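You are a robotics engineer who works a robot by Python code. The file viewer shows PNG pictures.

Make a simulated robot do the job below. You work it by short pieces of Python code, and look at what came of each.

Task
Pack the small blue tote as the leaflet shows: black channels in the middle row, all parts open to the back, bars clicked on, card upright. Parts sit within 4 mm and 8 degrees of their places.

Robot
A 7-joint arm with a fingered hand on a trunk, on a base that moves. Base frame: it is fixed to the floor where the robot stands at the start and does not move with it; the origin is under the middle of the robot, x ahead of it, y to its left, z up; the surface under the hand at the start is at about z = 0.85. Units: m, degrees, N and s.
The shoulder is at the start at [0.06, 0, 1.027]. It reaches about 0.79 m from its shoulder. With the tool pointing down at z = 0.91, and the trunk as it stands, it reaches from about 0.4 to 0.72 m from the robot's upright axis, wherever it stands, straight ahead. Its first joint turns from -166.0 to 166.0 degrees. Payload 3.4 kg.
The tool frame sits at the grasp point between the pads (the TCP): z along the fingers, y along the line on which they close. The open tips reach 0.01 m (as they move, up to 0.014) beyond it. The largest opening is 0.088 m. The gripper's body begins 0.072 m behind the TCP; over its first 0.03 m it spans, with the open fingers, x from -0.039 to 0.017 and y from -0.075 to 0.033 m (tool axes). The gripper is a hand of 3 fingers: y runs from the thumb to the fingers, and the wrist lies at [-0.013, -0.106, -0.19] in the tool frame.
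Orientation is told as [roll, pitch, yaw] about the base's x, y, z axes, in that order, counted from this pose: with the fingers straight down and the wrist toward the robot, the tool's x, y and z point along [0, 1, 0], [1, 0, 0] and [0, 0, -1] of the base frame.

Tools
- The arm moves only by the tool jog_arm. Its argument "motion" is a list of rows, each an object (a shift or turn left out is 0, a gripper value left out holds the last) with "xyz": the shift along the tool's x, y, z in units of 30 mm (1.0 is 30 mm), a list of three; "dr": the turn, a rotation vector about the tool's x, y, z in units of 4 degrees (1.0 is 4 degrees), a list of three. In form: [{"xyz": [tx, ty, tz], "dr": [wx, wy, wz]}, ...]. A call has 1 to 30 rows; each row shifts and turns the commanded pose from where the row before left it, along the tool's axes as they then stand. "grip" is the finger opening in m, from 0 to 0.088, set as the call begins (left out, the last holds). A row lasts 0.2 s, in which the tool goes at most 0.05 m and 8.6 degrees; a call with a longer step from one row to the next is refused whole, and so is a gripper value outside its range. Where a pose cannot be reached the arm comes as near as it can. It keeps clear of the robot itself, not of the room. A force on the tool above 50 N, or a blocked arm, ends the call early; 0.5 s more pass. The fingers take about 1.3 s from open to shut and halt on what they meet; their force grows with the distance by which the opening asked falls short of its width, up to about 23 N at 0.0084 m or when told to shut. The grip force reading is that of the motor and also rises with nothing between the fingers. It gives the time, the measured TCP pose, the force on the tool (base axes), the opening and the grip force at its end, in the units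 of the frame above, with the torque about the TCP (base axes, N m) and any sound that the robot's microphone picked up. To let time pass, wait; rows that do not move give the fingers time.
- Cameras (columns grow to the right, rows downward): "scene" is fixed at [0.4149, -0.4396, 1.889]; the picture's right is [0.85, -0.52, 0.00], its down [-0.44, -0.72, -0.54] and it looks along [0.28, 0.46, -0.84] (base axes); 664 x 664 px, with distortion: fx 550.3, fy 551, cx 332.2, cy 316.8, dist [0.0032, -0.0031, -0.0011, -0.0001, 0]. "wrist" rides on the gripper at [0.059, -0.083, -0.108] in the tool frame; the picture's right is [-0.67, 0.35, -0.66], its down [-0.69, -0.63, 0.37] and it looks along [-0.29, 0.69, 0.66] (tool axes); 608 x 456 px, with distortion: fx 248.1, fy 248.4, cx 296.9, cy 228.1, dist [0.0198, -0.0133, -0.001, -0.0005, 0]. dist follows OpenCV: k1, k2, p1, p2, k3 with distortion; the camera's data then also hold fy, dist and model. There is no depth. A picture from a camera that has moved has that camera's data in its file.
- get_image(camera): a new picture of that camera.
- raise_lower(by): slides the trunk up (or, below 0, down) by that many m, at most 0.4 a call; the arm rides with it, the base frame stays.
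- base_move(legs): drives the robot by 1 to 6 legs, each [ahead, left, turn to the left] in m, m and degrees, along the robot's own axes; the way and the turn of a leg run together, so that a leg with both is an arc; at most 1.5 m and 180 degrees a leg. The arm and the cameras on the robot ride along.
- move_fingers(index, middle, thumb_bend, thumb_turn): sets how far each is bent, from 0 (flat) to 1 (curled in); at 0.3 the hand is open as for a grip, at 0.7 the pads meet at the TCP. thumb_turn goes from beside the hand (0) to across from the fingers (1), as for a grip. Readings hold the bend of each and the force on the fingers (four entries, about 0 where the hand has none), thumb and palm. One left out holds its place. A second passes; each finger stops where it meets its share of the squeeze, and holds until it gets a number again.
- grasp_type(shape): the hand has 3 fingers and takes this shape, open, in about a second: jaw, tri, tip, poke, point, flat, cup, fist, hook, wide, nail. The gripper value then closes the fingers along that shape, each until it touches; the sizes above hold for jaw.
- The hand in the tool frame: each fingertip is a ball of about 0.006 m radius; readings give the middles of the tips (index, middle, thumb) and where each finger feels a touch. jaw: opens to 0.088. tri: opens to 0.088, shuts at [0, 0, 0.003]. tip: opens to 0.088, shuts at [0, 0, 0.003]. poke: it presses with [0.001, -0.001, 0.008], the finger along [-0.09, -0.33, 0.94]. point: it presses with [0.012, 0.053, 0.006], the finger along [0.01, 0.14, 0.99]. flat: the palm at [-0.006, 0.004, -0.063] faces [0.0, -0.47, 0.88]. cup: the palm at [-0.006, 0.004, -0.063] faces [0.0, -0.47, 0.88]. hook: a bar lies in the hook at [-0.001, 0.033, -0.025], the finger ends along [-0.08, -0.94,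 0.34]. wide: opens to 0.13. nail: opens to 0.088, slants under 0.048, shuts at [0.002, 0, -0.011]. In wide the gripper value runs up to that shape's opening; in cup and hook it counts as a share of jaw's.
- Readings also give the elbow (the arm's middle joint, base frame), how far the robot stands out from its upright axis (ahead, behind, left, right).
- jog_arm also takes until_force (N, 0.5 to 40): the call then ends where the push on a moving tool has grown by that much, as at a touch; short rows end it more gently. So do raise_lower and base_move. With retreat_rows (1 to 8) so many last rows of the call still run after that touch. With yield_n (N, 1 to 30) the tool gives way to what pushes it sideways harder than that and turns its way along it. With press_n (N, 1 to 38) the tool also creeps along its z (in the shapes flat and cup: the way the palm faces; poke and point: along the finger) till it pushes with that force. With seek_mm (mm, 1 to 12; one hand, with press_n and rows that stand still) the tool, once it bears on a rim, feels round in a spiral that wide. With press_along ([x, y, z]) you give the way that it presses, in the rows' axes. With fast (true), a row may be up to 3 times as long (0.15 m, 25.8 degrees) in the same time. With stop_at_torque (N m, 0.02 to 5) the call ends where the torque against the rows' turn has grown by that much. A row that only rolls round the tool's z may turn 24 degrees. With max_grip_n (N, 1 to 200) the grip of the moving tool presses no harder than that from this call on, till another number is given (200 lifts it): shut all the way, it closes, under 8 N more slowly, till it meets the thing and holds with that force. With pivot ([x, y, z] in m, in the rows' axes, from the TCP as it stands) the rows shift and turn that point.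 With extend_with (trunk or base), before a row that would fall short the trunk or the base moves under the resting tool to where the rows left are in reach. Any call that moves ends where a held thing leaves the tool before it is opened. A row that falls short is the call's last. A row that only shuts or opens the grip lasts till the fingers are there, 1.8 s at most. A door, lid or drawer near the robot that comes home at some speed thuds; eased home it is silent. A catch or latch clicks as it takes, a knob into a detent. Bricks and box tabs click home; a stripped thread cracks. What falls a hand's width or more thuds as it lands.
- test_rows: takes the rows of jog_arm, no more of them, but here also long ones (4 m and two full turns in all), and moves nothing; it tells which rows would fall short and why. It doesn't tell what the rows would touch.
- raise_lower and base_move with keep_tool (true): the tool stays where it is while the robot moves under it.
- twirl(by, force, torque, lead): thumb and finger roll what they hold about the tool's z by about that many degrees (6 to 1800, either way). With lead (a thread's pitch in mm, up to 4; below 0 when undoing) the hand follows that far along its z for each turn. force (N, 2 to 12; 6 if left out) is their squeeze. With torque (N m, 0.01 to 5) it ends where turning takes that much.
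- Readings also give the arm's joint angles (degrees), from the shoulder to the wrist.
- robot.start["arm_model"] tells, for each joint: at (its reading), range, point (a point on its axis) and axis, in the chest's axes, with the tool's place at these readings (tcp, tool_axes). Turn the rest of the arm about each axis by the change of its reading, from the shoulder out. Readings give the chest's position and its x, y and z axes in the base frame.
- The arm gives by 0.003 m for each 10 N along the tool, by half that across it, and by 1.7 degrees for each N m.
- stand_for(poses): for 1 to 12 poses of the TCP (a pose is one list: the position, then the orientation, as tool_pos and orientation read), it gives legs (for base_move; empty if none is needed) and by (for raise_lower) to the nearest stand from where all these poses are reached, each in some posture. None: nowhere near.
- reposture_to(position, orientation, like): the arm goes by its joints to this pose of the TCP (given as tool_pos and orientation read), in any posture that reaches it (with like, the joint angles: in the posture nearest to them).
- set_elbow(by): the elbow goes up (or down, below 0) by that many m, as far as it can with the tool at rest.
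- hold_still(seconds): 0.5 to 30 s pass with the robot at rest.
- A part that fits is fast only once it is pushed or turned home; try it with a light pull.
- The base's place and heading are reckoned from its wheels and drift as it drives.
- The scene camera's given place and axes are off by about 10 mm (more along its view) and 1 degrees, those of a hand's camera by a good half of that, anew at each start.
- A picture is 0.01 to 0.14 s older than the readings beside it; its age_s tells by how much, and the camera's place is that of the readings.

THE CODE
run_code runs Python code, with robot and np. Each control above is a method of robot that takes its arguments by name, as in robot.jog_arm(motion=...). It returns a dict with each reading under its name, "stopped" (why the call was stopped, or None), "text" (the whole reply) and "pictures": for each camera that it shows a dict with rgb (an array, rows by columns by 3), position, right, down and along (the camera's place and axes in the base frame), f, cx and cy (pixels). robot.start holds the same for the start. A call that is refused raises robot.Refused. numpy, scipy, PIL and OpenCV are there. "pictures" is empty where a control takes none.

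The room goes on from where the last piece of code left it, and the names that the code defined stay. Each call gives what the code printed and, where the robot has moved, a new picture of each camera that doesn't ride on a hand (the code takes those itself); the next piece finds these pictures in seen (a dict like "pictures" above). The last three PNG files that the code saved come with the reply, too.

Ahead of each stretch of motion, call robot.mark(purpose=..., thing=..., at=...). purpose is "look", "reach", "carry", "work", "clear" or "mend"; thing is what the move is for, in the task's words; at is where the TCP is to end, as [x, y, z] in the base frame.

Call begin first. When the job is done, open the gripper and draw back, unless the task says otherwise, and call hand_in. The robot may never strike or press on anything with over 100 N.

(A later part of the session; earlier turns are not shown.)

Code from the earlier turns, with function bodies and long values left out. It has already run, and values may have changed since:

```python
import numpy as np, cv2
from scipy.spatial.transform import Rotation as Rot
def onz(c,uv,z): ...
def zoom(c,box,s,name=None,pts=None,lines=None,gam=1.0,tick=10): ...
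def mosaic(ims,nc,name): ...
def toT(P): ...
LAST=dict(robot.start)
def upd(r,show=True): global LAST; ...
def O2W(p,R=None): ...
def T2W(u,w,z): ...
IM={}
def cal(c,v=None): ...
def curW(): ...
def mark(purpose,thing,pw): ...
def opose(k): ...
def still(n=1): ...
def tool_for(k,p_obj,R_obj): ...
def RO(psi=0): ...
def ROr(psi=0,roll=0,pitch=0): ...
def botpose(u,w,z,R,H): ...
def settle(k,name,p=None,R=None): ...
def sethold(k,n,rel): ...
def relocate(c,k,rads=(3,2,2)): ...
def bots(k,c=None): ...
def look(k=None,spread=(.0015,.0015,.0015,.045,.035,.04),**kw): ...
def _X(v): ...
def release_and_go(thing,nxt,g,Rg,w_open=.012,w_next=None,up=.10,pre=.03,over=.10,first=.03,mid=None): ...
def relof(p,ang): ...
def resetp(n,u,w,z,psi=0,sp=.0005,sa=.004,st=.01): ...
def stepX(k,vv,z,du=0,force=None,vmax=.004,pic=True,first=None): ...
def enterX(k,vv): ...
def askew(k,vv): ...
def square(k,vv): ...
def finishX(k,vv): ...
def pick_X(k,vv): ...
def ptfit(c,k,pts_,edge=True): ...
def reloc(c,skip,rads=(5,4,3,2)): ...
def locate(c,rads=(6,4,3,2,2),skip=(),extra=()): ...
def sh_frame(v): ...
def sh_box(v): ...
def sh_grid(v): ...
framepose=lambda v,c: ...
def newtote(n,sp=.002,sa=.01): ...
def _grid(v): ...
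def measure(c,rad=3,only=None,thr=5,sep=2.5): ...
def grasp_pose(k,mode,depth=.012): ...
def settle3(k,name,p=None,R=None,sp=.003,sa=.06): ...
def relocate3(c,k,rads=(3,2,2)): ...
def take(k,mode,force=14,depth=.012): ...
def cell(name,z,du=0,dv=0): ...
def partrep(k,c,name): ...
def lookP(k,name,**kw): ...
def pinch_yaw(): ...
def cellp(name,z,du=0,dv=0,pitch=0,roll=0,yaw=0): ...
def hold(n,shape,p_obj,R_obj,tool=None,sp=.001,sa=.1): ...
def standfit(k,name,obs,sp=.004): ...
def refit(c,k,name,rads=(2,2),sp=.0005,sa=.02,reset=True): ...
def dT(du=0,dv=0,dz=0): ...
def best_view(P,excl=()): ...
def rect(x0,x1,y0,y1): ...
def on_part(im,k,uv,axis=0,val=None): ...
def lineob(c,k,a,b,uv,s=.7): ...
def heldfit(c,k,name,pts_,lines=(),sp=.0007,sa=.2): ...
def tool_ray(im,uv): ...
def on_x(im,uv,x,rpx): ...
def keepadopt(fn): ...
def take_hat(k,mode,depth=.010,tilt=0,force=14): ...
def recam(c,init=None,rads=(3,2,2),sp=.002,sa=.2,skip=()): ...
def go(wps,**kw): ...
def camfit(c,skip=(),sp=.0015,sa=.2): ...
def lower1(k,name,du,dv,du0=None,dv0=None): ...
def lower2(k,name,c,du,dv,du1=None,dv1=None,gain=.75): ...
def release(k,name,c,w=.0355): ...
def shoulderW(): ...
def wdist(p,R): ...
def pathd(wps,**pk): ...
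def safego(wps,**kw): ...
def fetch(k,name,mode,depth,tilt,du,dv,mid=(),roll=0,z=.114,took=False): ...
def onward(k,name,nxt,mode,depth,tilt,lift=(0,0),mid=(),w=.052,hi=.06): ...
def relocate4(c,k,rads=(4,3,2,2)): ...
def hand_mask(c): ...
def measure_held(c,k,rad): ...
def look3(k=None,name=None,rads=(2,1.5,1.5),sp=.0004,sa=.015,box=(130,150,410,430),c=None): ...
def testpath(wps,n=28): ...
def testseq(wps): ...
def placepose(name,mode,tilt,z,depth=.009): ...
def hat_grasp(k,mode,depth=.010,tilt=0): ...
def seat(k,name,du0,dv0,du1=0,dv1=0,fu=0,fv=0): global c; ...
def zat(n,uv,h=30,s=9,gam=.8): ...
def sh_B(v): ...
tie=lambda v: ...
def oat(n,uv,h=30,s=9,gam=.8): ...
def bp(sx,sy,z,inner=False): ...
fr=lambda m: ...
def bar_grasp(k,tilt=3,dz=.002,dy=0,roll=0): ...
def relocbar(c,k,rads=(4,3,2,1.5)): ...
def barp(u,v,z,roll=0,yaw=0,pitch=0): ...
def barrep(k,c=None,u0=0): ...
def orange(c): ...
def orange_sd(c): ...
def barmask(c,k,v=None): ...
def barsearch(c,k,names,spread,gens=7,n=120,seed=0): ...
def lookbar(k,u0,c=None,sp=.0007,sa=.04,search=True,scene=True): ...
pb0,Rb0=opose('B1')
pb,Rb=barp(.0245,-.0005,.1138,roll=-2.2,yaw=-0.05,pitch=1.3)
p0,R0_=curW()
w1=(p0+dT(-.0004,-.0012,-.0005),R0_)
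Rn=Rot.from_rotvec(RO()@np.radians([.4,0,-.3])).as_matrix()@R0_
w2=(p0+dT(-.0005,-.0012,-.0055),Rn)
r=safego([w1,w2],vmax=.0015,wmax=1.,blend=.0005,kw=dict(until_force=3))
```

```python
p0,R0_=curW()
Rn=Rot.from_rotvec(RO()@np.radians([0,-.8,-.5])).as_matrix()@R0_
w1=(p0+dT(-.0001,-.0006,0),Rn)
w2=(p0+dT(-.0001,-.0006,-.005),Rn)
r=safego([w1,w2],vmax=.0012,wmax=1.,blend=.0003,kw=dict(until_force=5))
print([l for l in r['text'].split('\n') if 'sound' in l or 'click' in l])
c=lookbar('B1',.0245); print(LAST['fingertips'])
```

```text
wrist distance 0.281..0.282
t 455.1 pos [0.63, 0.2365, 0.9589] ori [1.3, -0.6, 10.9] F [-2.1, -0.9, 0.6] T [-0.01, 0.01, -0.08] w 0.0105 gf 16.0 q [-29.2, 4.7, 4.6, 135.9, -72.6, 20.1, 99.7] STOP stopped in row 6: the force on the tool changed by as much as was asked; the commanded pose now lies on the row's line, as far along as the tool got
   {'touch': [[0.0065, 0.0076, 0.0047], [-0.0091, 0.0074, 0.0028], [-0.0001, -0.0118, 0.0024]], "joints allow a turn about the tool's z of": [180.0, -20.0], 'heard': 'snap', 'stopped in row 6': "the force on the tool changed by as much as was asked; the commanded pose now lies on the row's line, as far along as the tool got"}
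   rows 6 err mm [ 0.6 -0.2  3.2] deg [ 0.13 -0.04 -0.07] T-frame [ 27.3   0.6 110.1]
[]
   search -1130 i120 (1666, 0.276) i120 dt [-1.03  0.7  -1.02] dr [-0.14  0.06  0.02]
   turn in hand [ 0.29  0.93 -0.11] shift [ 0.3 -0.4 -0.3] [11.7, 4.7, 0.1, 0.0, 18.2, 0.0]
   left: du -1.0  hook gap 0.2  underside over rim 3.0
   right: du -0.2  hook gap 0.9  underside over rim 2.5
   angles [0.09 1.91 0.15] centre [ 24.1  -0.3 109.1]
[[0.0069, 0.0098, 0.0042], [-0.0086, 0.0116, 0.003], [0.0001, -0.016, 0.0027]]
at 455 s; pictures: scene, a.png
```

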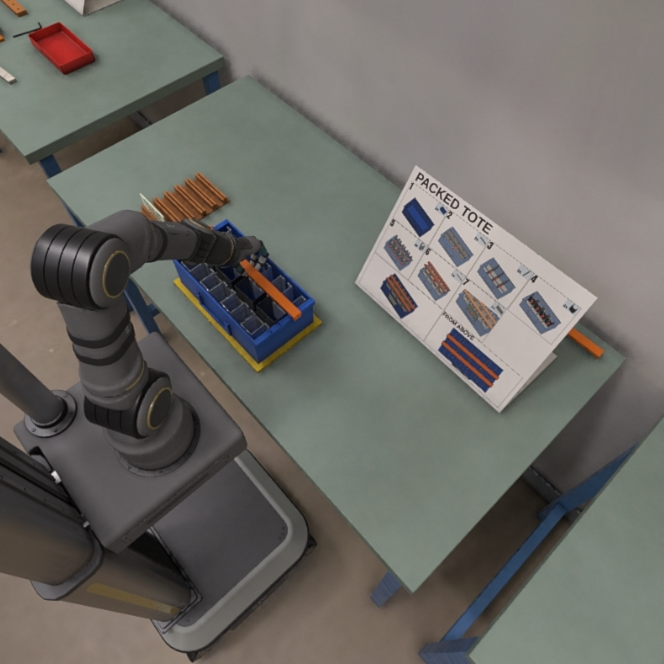

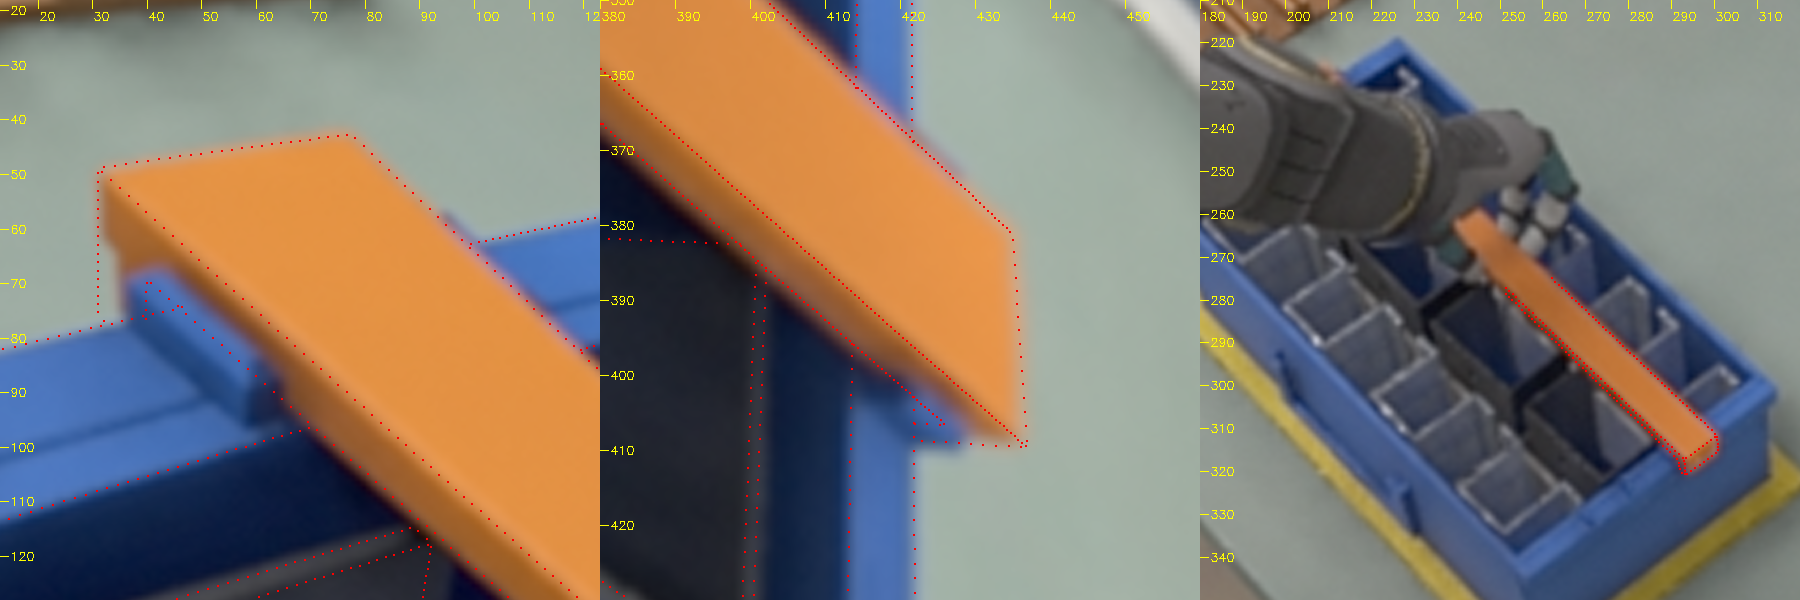

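```python
p0,R0_=curW()
w2=(p0+dT(-.0004,0,-.008),R0_)
mark('work','orange bar',w2[0])
r=safego([w2],vmax=.0012,kw=dict(until_force=14))
print(r['text'])
c=lookbar('B1',.0245); print(LAST['fingertips'])
```

```text
wrist distance 0.280..0.281
t 457.1 pos [0.6304, 0.2374, 0.9576] ori [1.4, -0.9, 11.2] F [-0.9, -0.8, 3.7] T [0.01, -0.03, 0.02] w 0.0112 gf 16.2 q [-29.5, 4.8, 4.6, 136.1, -74.5, 19.9, 101.6] STOP stopped in row 7: the force on the tool changed by as much as was asked; the commanded pose now lies on the row's line, as far along as the tool got
   {'touch': [[0.0034, 0.0084, 0.0032], [-0.0088, 0.0081, 0.0035], [-0.0005, -0.0115, 0.0025]], "joints allow a turn about the tool's z of": [180.0, -360.0], 'stopped in row 7': "the force on the tool changed by as much as was asked; the commanded pose now lies on the row's line, as far along as the tool got"}
   rows 7 err mm [1.7 1.1 8.2] deg [ 0.31 -0.33  0.29] T-frame [ 27.8   1.4 108.8]
time_s: 457.1
tool_pos: [0.6304, 0.2374, 0.9576]
orientation: [1.4, -0.9, 11.2]
force: [-0.9, -0.8, 3.7]
ft_torque: [0.01, -0.03, 0.02]
gripper_width: 0.0112
grip_force: 16.2
shape: jaw
bend: [0.65, 0.65, 0.62, 1.0]
finger forces: [12.2, 5.6, 0.1, 0.0, 18.5, 0.0]
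fingertips: [[0.0035, 0.0108, 0.0042], [-0.0086, 0.0116, 0.003], [-0.0012, -0.0154, 0.0025]]
touch: [[0.0034, 0.0084, 0.0032], [-0.0088, 0.0081, 0.0035], [-0.0005, -0.0115, 0.0025]]
joint angles: [-29.5, 4.8, 4.6, 136.1, -74.5, 19.9, 101.6]
elbow: [0.3687, 0.0412, 1.3636]
joints allow a turn about the tool's z of: [180.0, -360.0]
trunk travel left (down, up): [-0.581, 0.009]
robot x, y, heading: [0.2684, -0.0075, 10.6]
stands out: [0.443, 0.273, 0.279, 0.276]
chest position: [0.2693, -0.0071, 1.1074]
chest axes: [[0.9828, 0.1849, 0.0009], [-0.1849, 0.9828, -0.0006], [-0.001, 0.0004, 1.0]]
stopped in row 7: the force on the tool changed by as much as was asked; the commanded pose now lies on the row's line, as far along as the tool got
   search -1185 i121 (1617, 0.271) i121 dt [-0.84  0.59 -0.17] dr [-0.01  0.03  0.05]
   turn in hand [-0.08 -0.29  0.4 ] shift [-0.8  0.3 -0.5] [12.2, 5.6, 0.1, 0.0, 18.5, 0.0]
   left: du -0.5  hook gap 0.6  underside over rim 2.5
   right: du -0.2  hook gap 0.5  underside over rim 2.5
   angles [0.   1.45 0.07] centre [ 24.3   0.  108.8]
[[0.0035, 0.0108, 0.0042], [-0.0086, 0.0116, 0.003], [-0.0012, -0.0154, 0.0025]]
at 457 s; pictures: scene, a.png
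```

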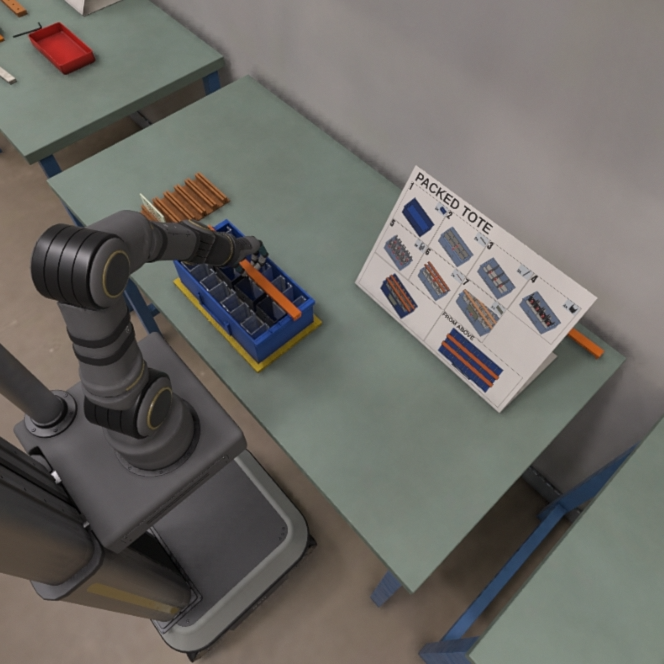

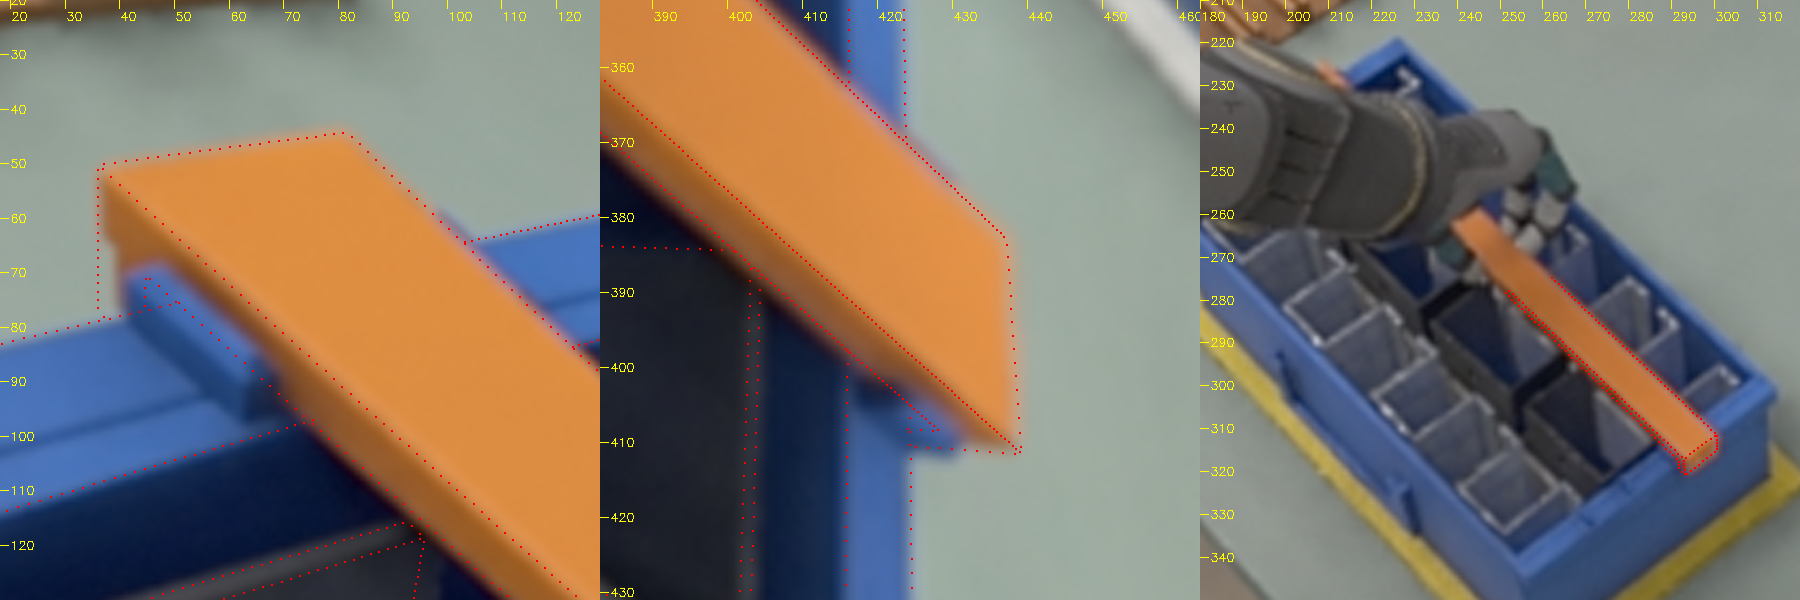

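```python
p0,R0_=curW()
rows=[{'xyz':list(R0_.T@np.array([0,0,.001])/.03),'dr':[0,0,0]}]*3+still(3)
mark('work','orange bar',p0+[0,0,.003])
r=upd(robot.jog_arm(motion=rows)); print(r['text'])
c=lookbar('B1',.0245); print(LAST['fingertips'])
```

```text
t 458.5 pos [0.6302, 0.2365, 0.958] ori [1.4, -0.8, 11.4] F [-2.1, 2.7, -1.5] T [0.0, 0.02, 0.04] w 0.0111 gf 15.9 q [-29.3, 4.5, 4.5, 136.2, -73.9, 19.7, 100.7]  
   {'mean force': [-1.16, 2.47, -1.38], 'touch': [[0.0031, 0.008, 0.0038], [-0.0084, 0.0086, 0.0029], [-0.0003, -0.012, 0.0031]], "joints allow a turn about the tool's z of": [180.0, -20.0]}
time_s: 458.5
tool_pos: [0.6302, 0.2365, 0.958]
orientation: [1.4, -0.8, 11.4]
force: [-2.1, 2.7, -1.5]
mean force: [-1.16, 2.47, -1.38]
ft_torque: [0.0, 0.02, 0.04]
gripper_width: 0.0111
grip_force: 15.9
shape: jaw
bend: [0.65, 0.65, 0.62, 1.0]
finger forces: [12.0, 4.8, 0.0, 0.0, 17.4, 0.1]
fingertips: [[0.0035, 0.0108, 0.0042], [-0.0086, 0.0116, 0.003], [-0.0002, -0.0157, 0.0026]]
touch: [[0.0031, 0.008, 0.0038], [-0.0084, 0.0086, 0.0029], [-0.0003, -0.012, 0.0031]]
joint angles: [-29.3, 4.5, 4.5, 136.2, -73.9, 19.7, 100.7]
elbow: [0.3689, 0.0401, 1.3635]
joints allow a turn about the tool's z of: [180.0, -20.0]
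trunk travel left (down, up): [-0.581, 0.009]
robot x, y, heading: [0.2684, -0.0075, 10.6]
stands out: [0.443, 0.273, 0.279, 0.276]
chest position: [0.2696, -0.0064, 1.1075]
chest axes: [[0.9828, 0.1849, 0.0005], [-0.1849, 0.9828, -0.0012], [-0.0007, 0.0011, 1.0]]
   search -1209 i122 (1747, 0.352) i122 dt [-0.26  0.08 -0.46] dr [ 0.24 -0.11  0.17]
   turn in hand [-0.01 -0.02  0.14] shift [ 0.7 -0.   0.7] [12.0, 4.8, 0.0, 0.0, 17.4, 0.1]
   left: du -0.8  hook gap 0.1  underside over rim 2.9
   right: du 0.2  hook gap 1.0  underside over rim 1.9
   angles [0.2  1.38 0.2 ] centre [ 24.3  -0.5 108.7]
[[0.0035, 0.0108, 0.0042], [-0.0086, 0.0116, 0.003], [-0.0002, -0.0157, 0.0026]]
at 459 s; pictures: scene, a.png
```

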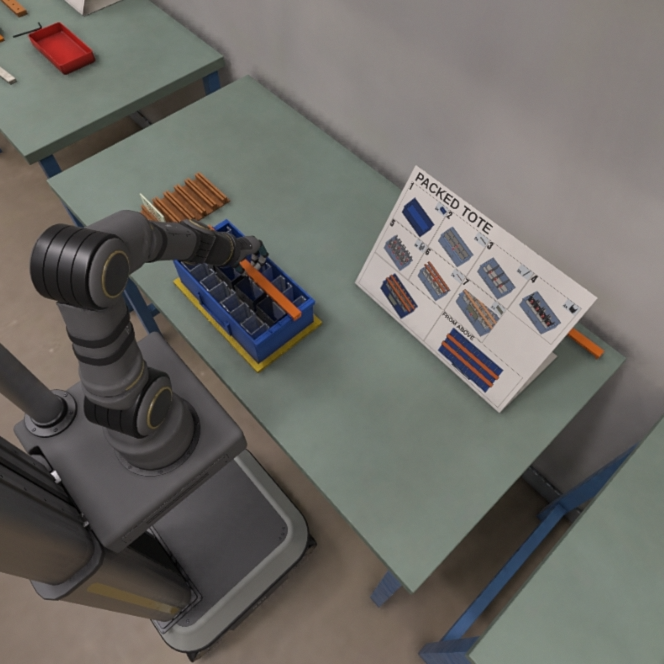

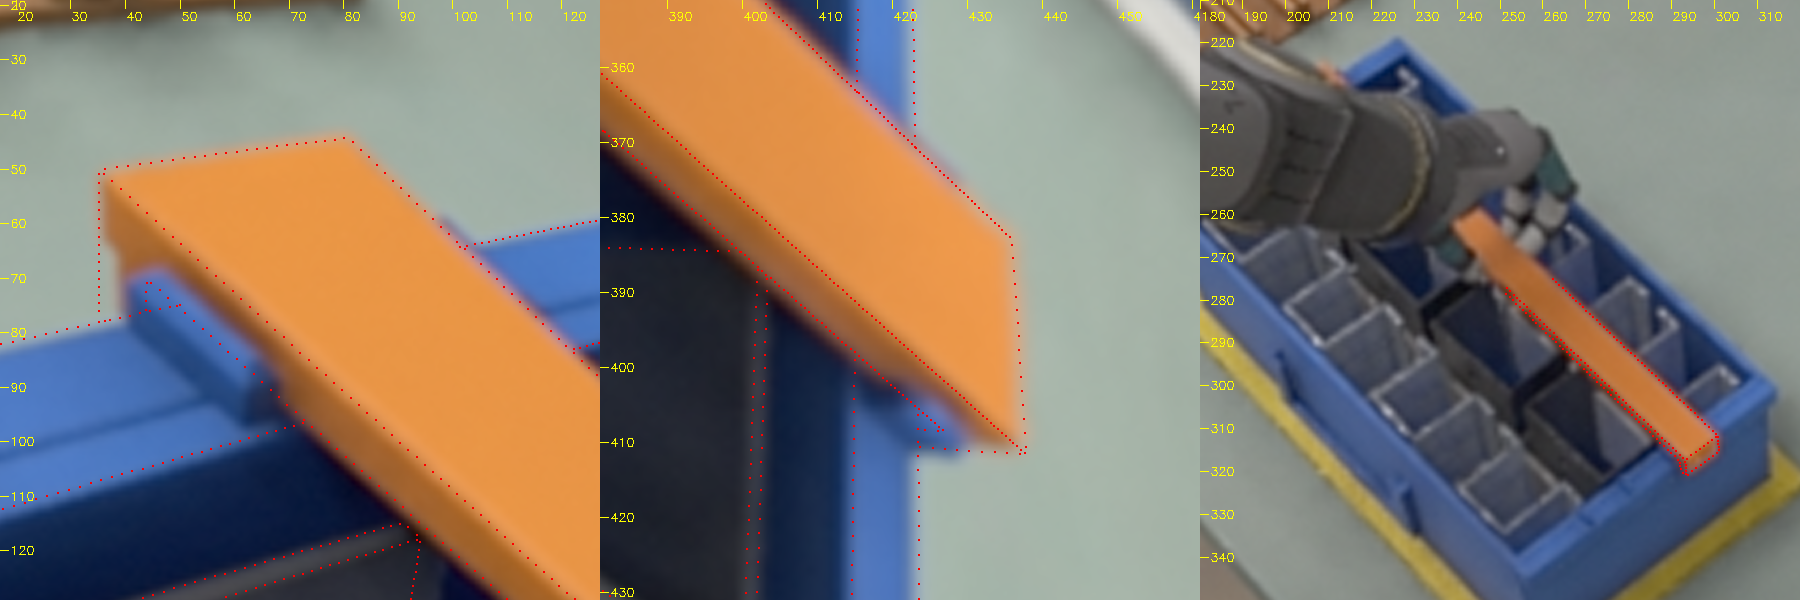

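```python
p0,R0_=curW()
rows=[{'xyz':list(R0_.T@(np.array([0,0,.0009])+dT(0,.0002,0))/.03),'dr':[0,0,0]}]*2+still(3)
r=upd(robot.jog_arm(motion=rows))
c=lookbar('B1',.0245); print(LAST['fingertips'])
```

```text
t 459.6 pos [0.631, 0.2379, 0.958] ori [1.3, -0.8, 11.2] F [-1.6, -0.1, -4.9] T [0.02, 0.01, -0.04] w 0.0102 gf 15.8 q [-29.3, 4.5, 4.6, 136.1, -73.4, 19.9, 100.4]  
   {'mean force': [-1.42, 0.9, -4.53], 'touch': [[0.0029, 0.0068, 0.0043], [-0.0084, 0.0071, 0.003], [-0.0014, -0.0123, 0.0026]], "joints allow a turn about the tool's z of": [180.0, -20.0]}
   search -1107 i123 (1536, 0.331) i123 dt [-0.97 -0.34 -0.7 ] dr [ 0.02 -0.19  0.09]
   turn in hand [-0.35 -0.14  0.02] shift [0.1 0.  0.7] [10.8, 4.2, 0.0, 0.0, 16.3, 0.1]
   left: du 0.5  hook gap 0.1  underside over rim 1.0
   right: du -0.1  hook gap 1.0  underside over rim 2.0
   angles [-0.21  1.06 -0.11] centre [ 24.8  -0.4 107.8]
[[0.0035, 0.0108, 0.0042], [-0.0086, 0.0116, 0.003], [-0.0014, -0.0164, 0.0024]]
at 460 s; pictures: scene, a.png
```

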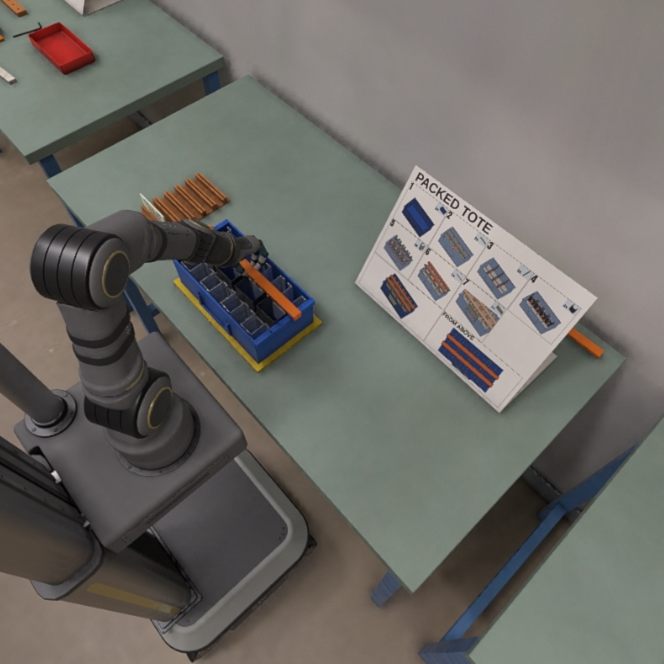

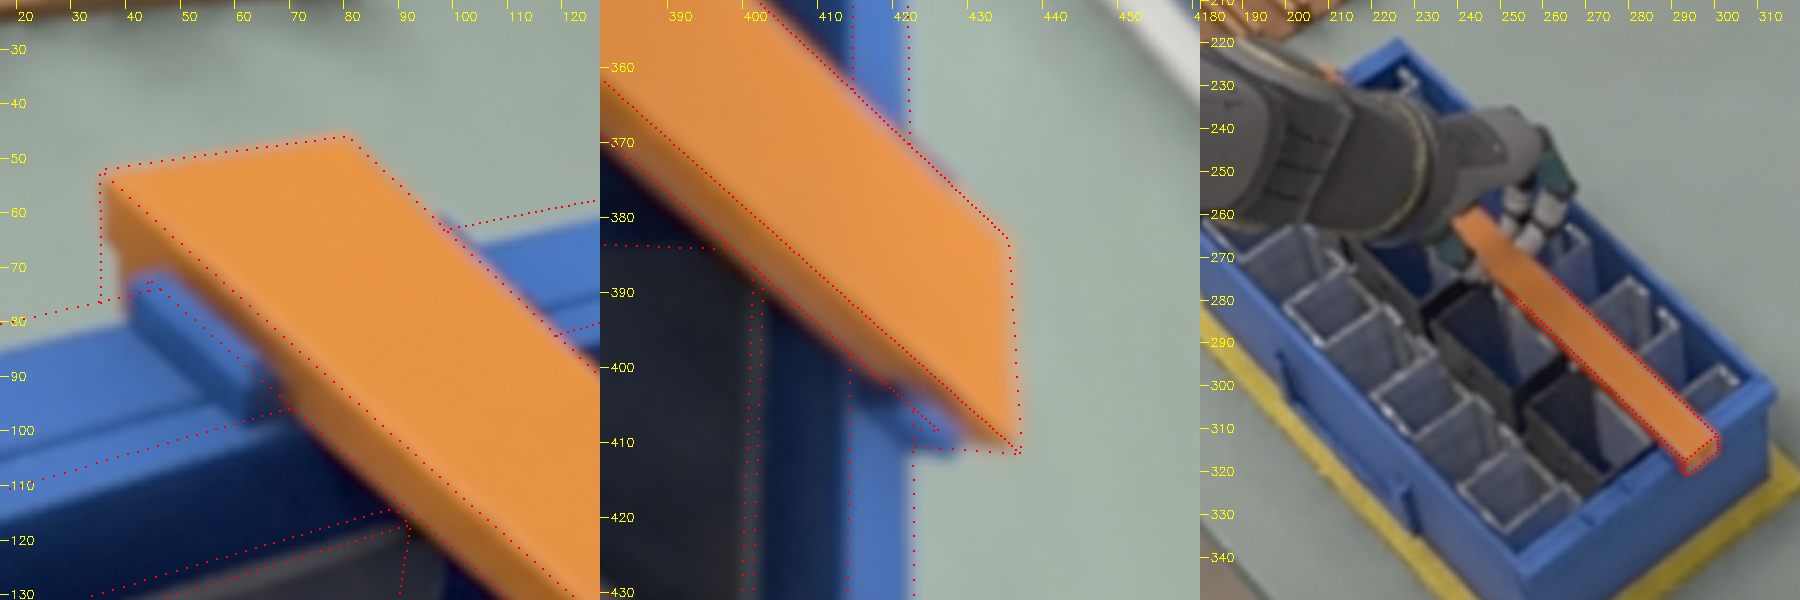

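```python
s=IM['i123_s']; cs=cal(s)
a=zoom(cs,(500,270,664,470),5); b=zoom(cs,(0,320,330,664),2.9)
mosaic([a,b],2,'a.png')
ims=[zoom(cal(IM[n]),(0,0,608,456),1.5) for n in ('i106','i102','i49')]
mosaic(ims,2,'b.png')
print(robot.start['arm_model'])
```

```text
{'at': [-3.85, -9.26, 4.66, 95.29, -5.31, 57.39, 10.07], 'range': [[-164.0, 164.0], [-84.0, 118.0], [-147.0, 147.0], [2.0, 147.0], [-164.0, 164.0], [-115.0, 115.0], [-172.0, 172.0]], 'point': [[0.0605, -0.0005, -0.1532], [0.0605, -0.0006, 0.0003], [0.048, -0.0015, 0.0774], [0.0523, 0.0014, 0.2628], [0.148, 0.0162, 0.3038], [0.3564, 0.0473, 0.3182], [0.3985, 0.0473, 0.2623]], 'axis': [[-0.0005, 0.0006, -1.0], [-0.0671, 0.9977, 0.0006], [-0.16, -0.0114, 0.987], [-0.1469, 0.9891, -0.0124], [0.9867, 0.1474, 0.0683], [-0.1398, 0.9846, -0.1047], [0.6014, 0.0005, -0.7989]], 'slides': [False, False, False, False, False, False, False], 'tcp': [0.4622, 0.0601, 0.1283], 'tool_axes': [[-0.0001, 1.0, 0.0005], [1.0, 0.0001, -0.0005], [-0.0005, 0.0005, -1.0]]}
at 460 s; pictures: a.png, b.png
```

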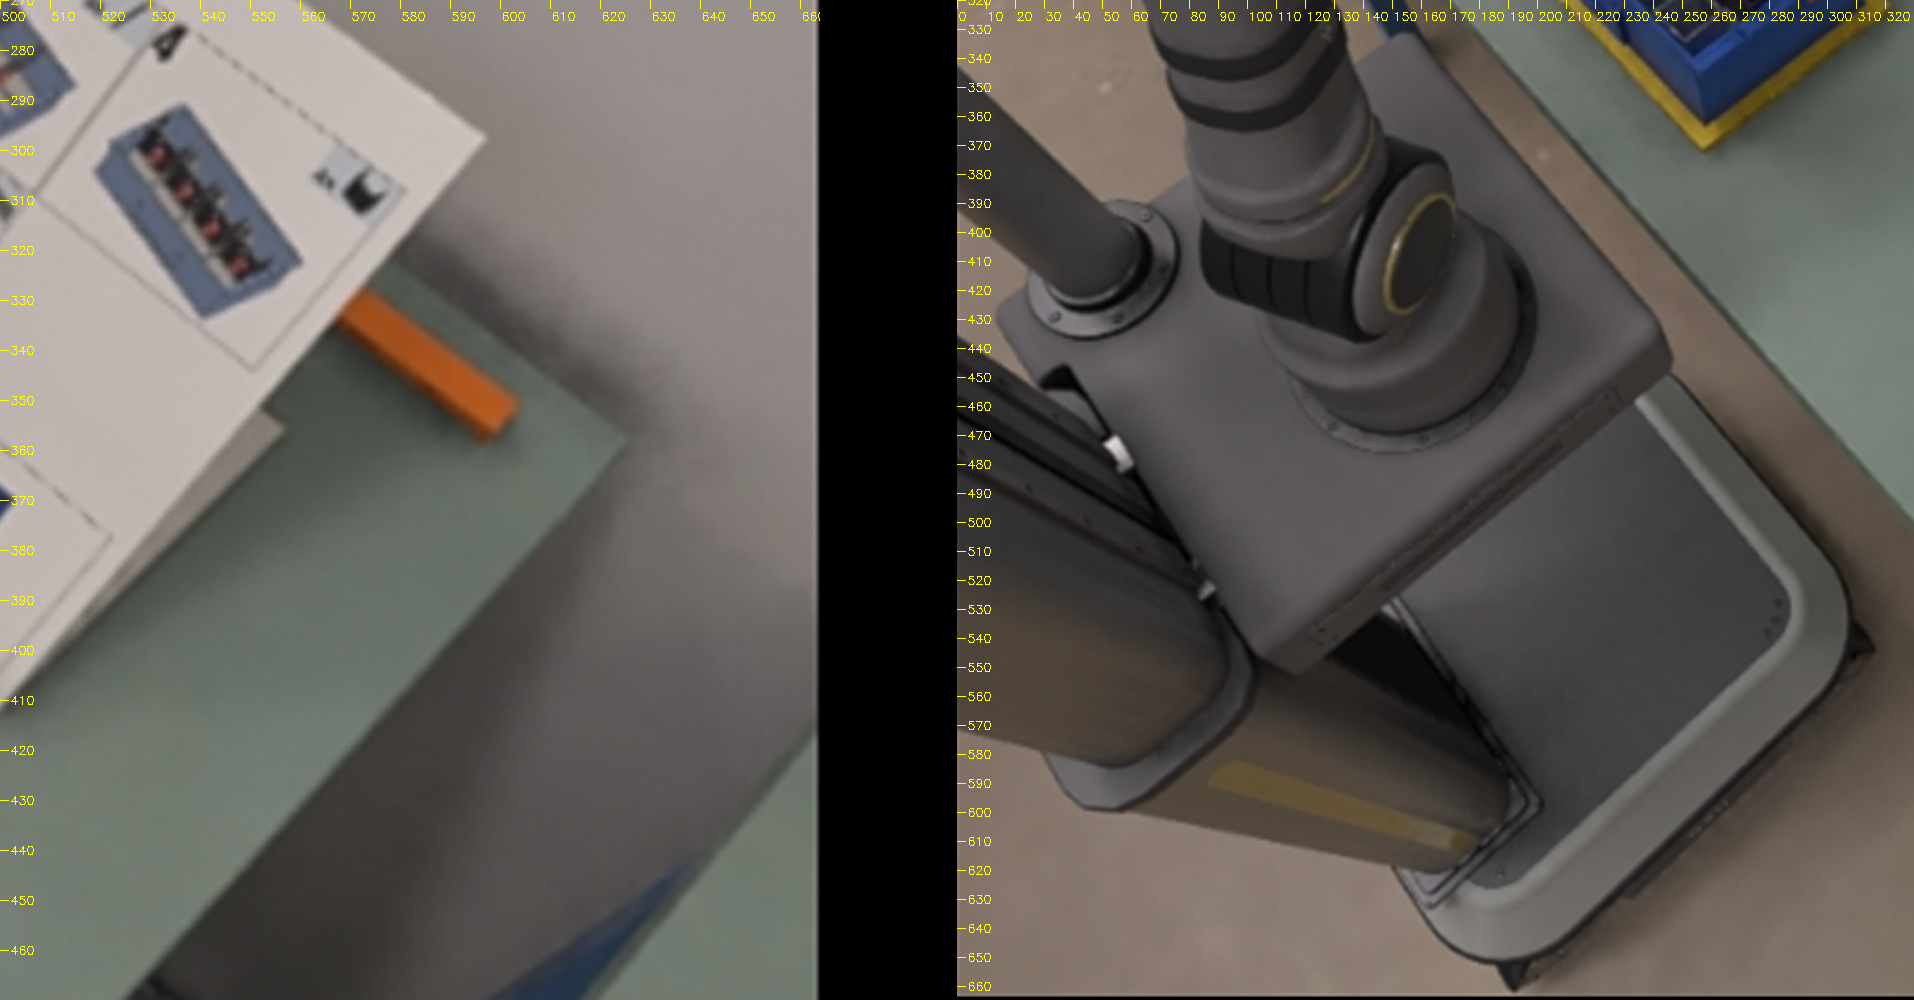

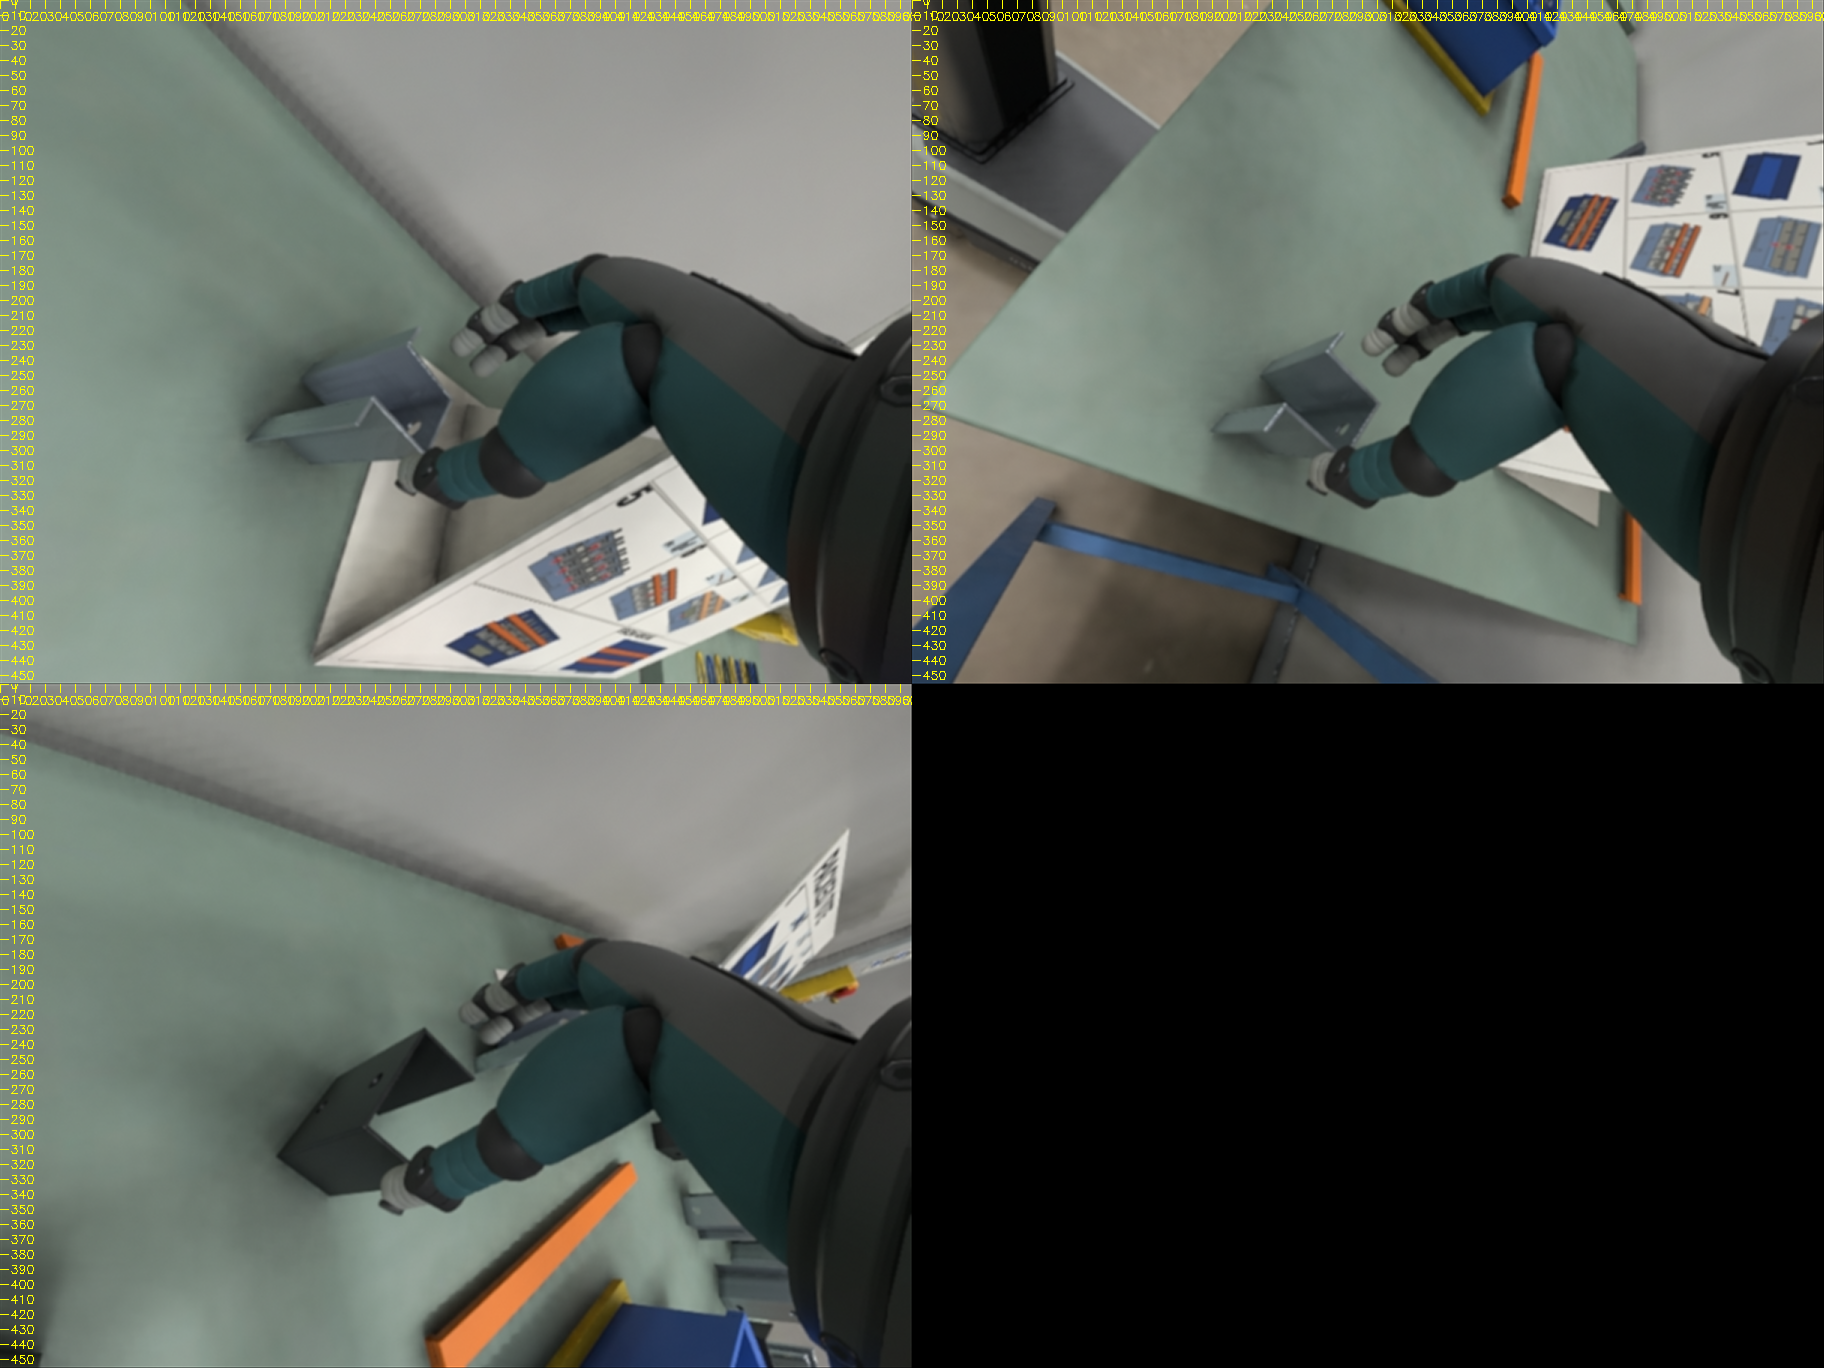

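```python
ZT=T2W(0,0,0)[2]; print(ZT)
def tz(c,px,z): return (toT(np.array(onz(cal(c),px,ZT+z)))[0]*1000).round(0)
s=IM['i123_s']
for nm,px,z in [('corner',(625,357.5),0),('b2 back',(603.5,351),.0155),('b2 front',(595.5,357),.0155),('b2 back l',(573,328),.0155),('base corner',(557,355.5),.003),('nb1',(663,417),0),('nb2',(620,469),0),('nb3',(470,655),0),('top',(597,298),.264),('fr',(412,591),0)]:
    print(nm,tz(s,px,z))
for z in (.04,.06,.08,.1,.12):
    print(z,[tz(s,px,z) for px in ((240,428),(118,543),(155,331))])
for z in (-.7,-.6,-.55,-.5): print('mast',z,tz(s,(193,597),z),tz(s,(160,622),z),'base',tz(s,(306,535),z),tz(s,(190,652),z))
c=IM['i102']
a=zoom(cal(c),(180,330,380,456),6); b=zoom(cs,(500,440,640,600),5); d=zoom(cal(c),(400,290,540,456),5); e=zoom(cs,(340,540,480,664),6); mosaic([a,b,d,e],2,'a.png')
print(toT(O2W(np.array(LAST['chest position']),np.eye(3))[0]))
```

```text
0.848826299240322
corner [ 507. -648.    0.]
b2 back [ 474. -609.   15.]
b2 front [ 450. -605.   15.]
b2 back l [ 474. -533.   15.]
base corner [ 402. -548.    3.]
nb1 [ 445. -772.    0.]
nb2 [ 291. -771.    0.]
nb3 [-150. -772.    0.]
top [ 360. -548.  264.]
fr [-150. -646.    0.]
0.04 [array([-193., -238.,   40.]), array([-469., -260.,   40.]), array([-194.,   49.,   40.])]
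0.06 [array([-196., -245.,   60.]), array([-466., -267.,   60.]), array([-197.,   36.,   60.])]
0.08 [array([-198., -253.,   80.]), array([-463., -274.,   80.]), array([-199.,   22.,   80.])]
0.1 [array([-201., -261.,  100.]), array([-460., -282.,  100.]), array([-202.,    9.,  100.])]
0.12 [array([-203., -268.,  120.]), array([-457., -289.,  120.]), array([-204.,   -5.,  120.])]
mast -0.7 [-501. -258. -700.] [-604. -247. -700.] base [-159. -349. -700.] [-584. -361. -700.]
mast -0.6 [-491. -278. -600.] [-587. -268. -600.] base [-168. -364. -600.] [-569. -376. -600.]
mast -0.55 [-485. -289. -550.] [-579. -279. -550.] base [-173. -372. -550.] [-561. -384. -550.]
mast -0.5 [-480. -299. -500.] [-571. -290. -500.] base [-177. -380. -500.] [-553. -391. -500.]
[[-0.3735 -0.1676  0.2587]]
at 460 s; pictures: none, as the robot has not moved
```

View /workdir/runs/start0/a.png

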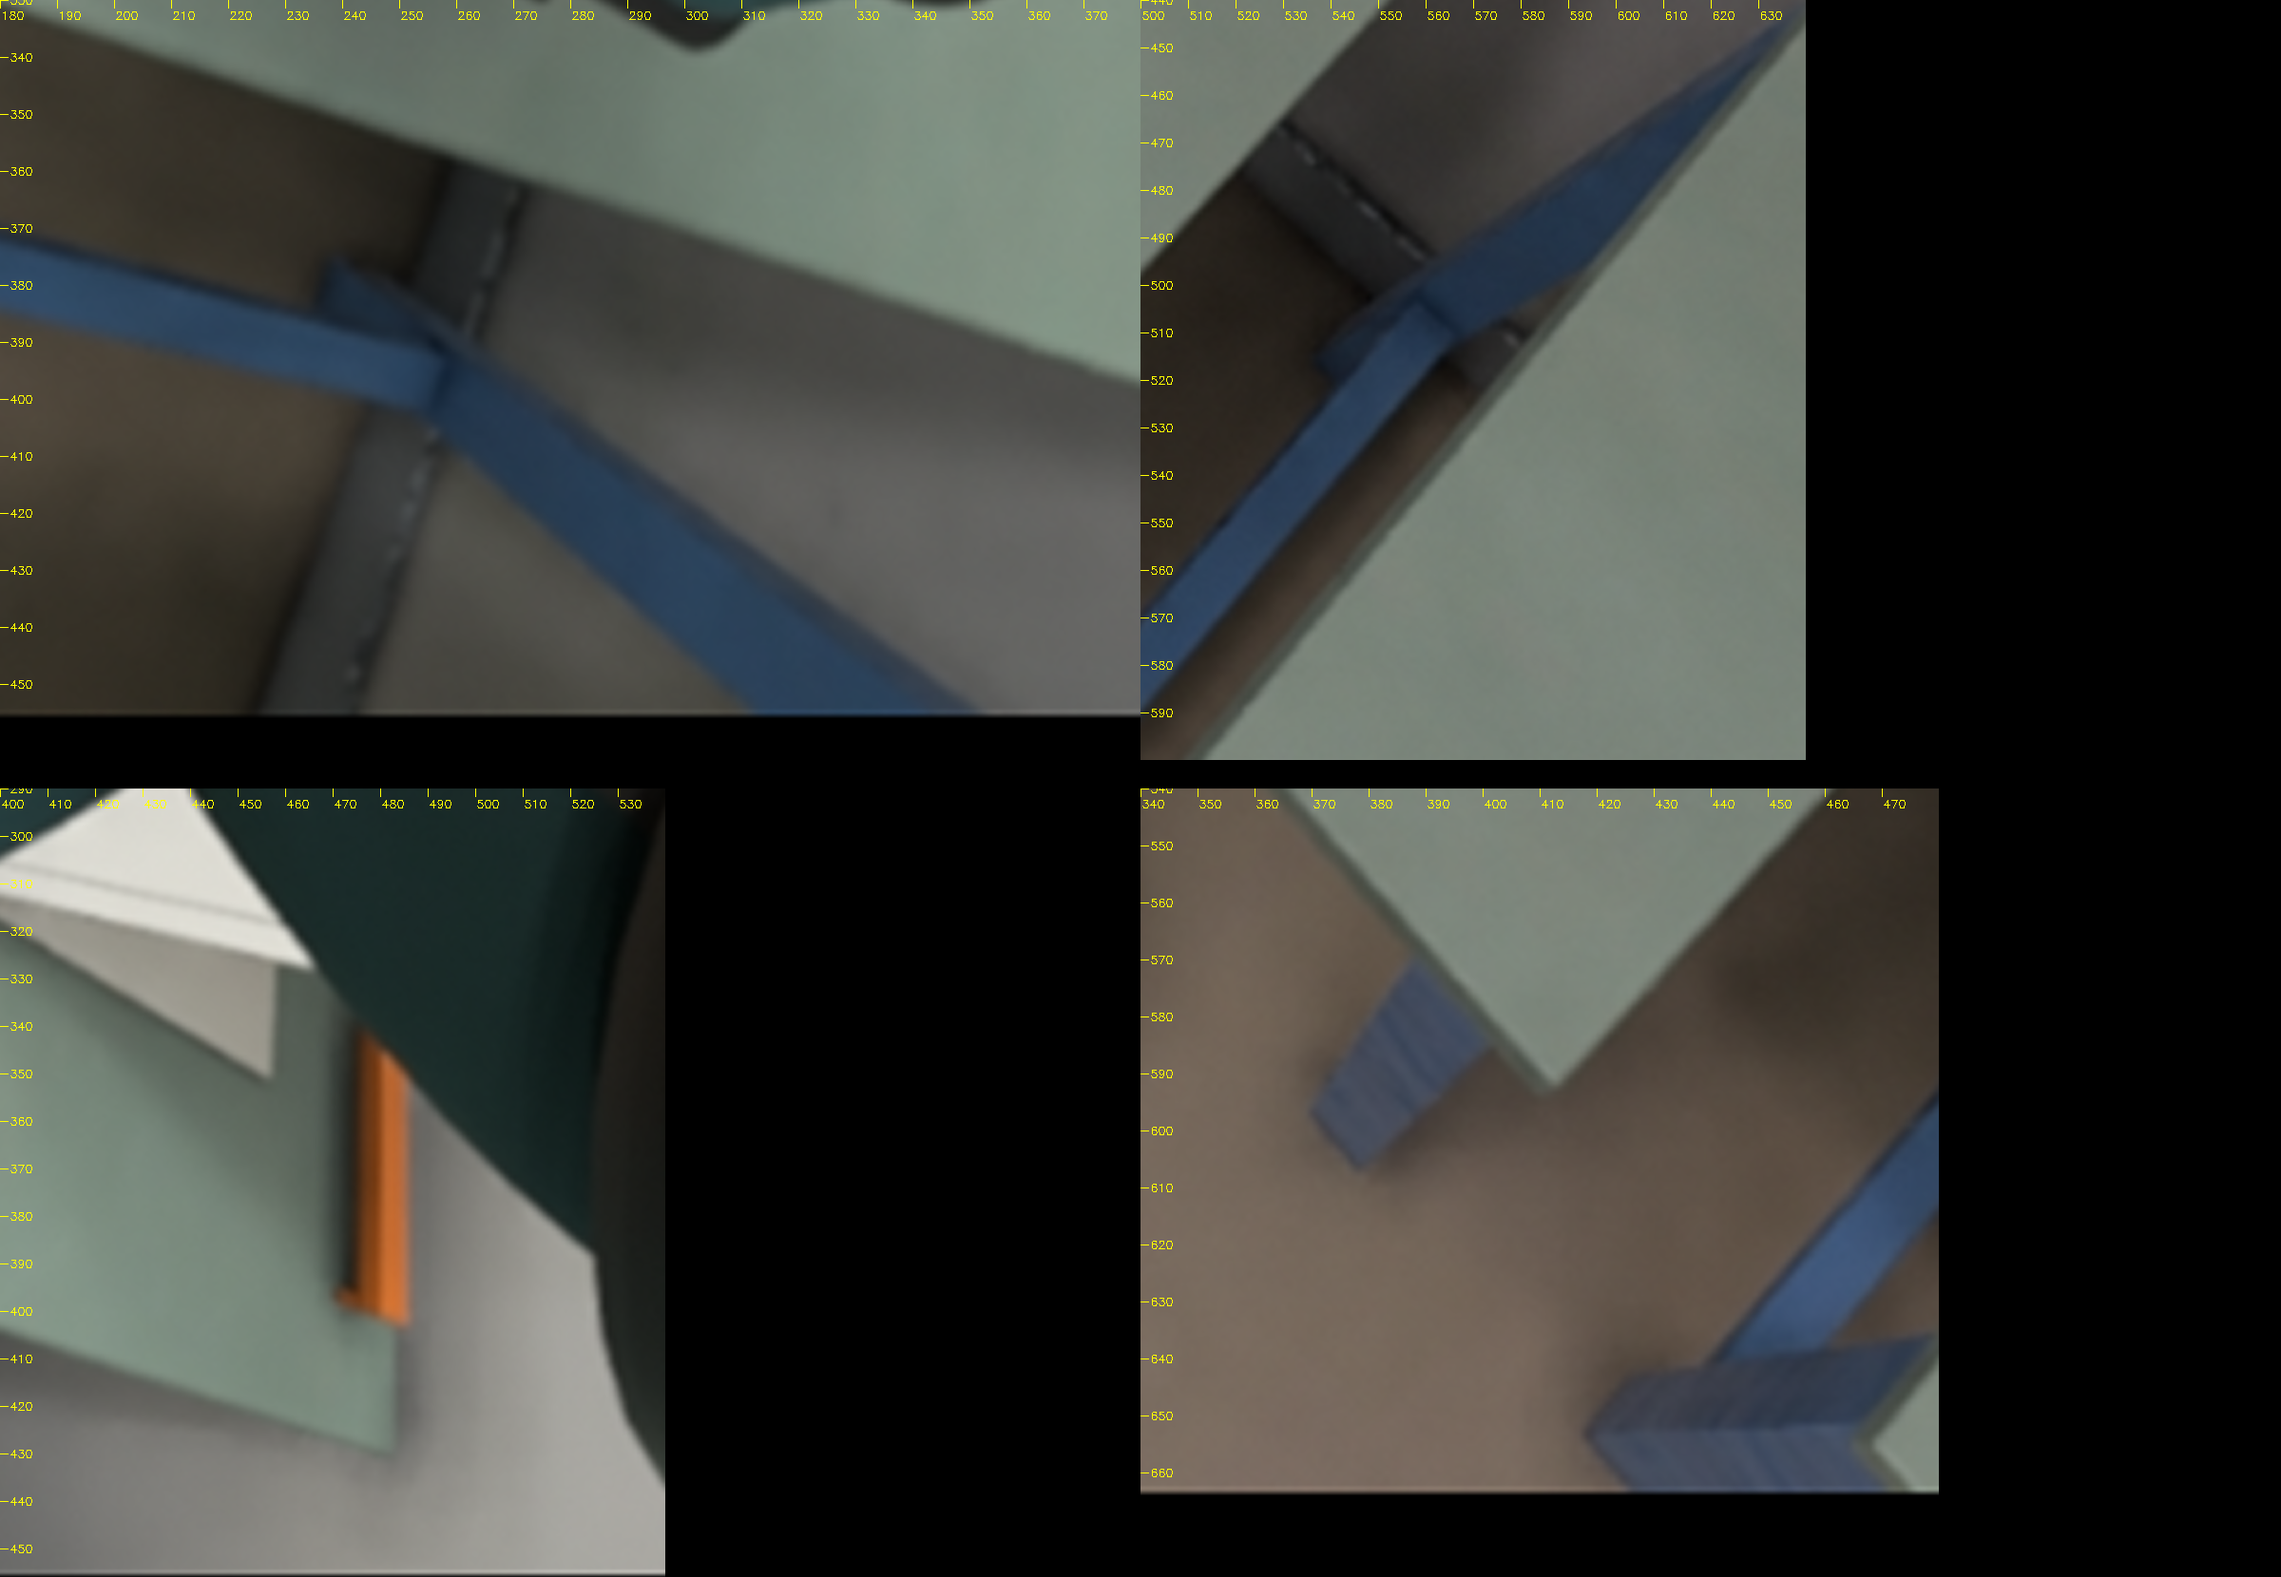

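```python
seenst={}
for n,c in IM.items():
    if n.endswith('_s') or 'rd' not in c: continue
    rd=c['rd']
    if n+'_s' not in IM: continue
    try: ch=np.array(rd['chest position']); key=(c['st'],round(ch[2],2))
    except Exception as e: continue
    seenst.setdefault(key,[]).append(n)
for k,v in seenst.items():
    rd=IM[v[0]]['rd']; print(k,v[0],v[-1],rd['robot x, y, heading'],rd['chest position'],rd['stands out'])
```

```text
('st0', np.float64(1.03)) w0 w0 [-0.0016, 0.0008, -0.2] [-0.0003, 0.0013, 1.0269] [0.525, 0.245, 0.237, 0.237]
('A', np.float64(1.03)) a0 i48 [0.1244, 0.3019, 11.6] [0.1219, 0.3018, 1.0267] [0.525, 0.275, 0.261, 0.272]
('A2', np.float64(1.11)) b0 i64 [0.1866, 0.3199, 11.1] [0.1858, 0.3179, 1.106] [0.54, 0.271, 0.267, 0.271]
('B', np.float64(1.11)) i65 i94 [0.2684, -0.0075, 10.6] [0.27, -0.0075, 1.1067] [0.555, 0.273, 0.279, 0.276]
('Bb', np.float64(1.11)) i95 i123 [0.2684, -0.0075, 10.6] [0.2703, -0.0074, 1.1063] [0.481, 0.273, 0.279, 0.276]
at 460 s; pictures: none, as the robot has not moved
```

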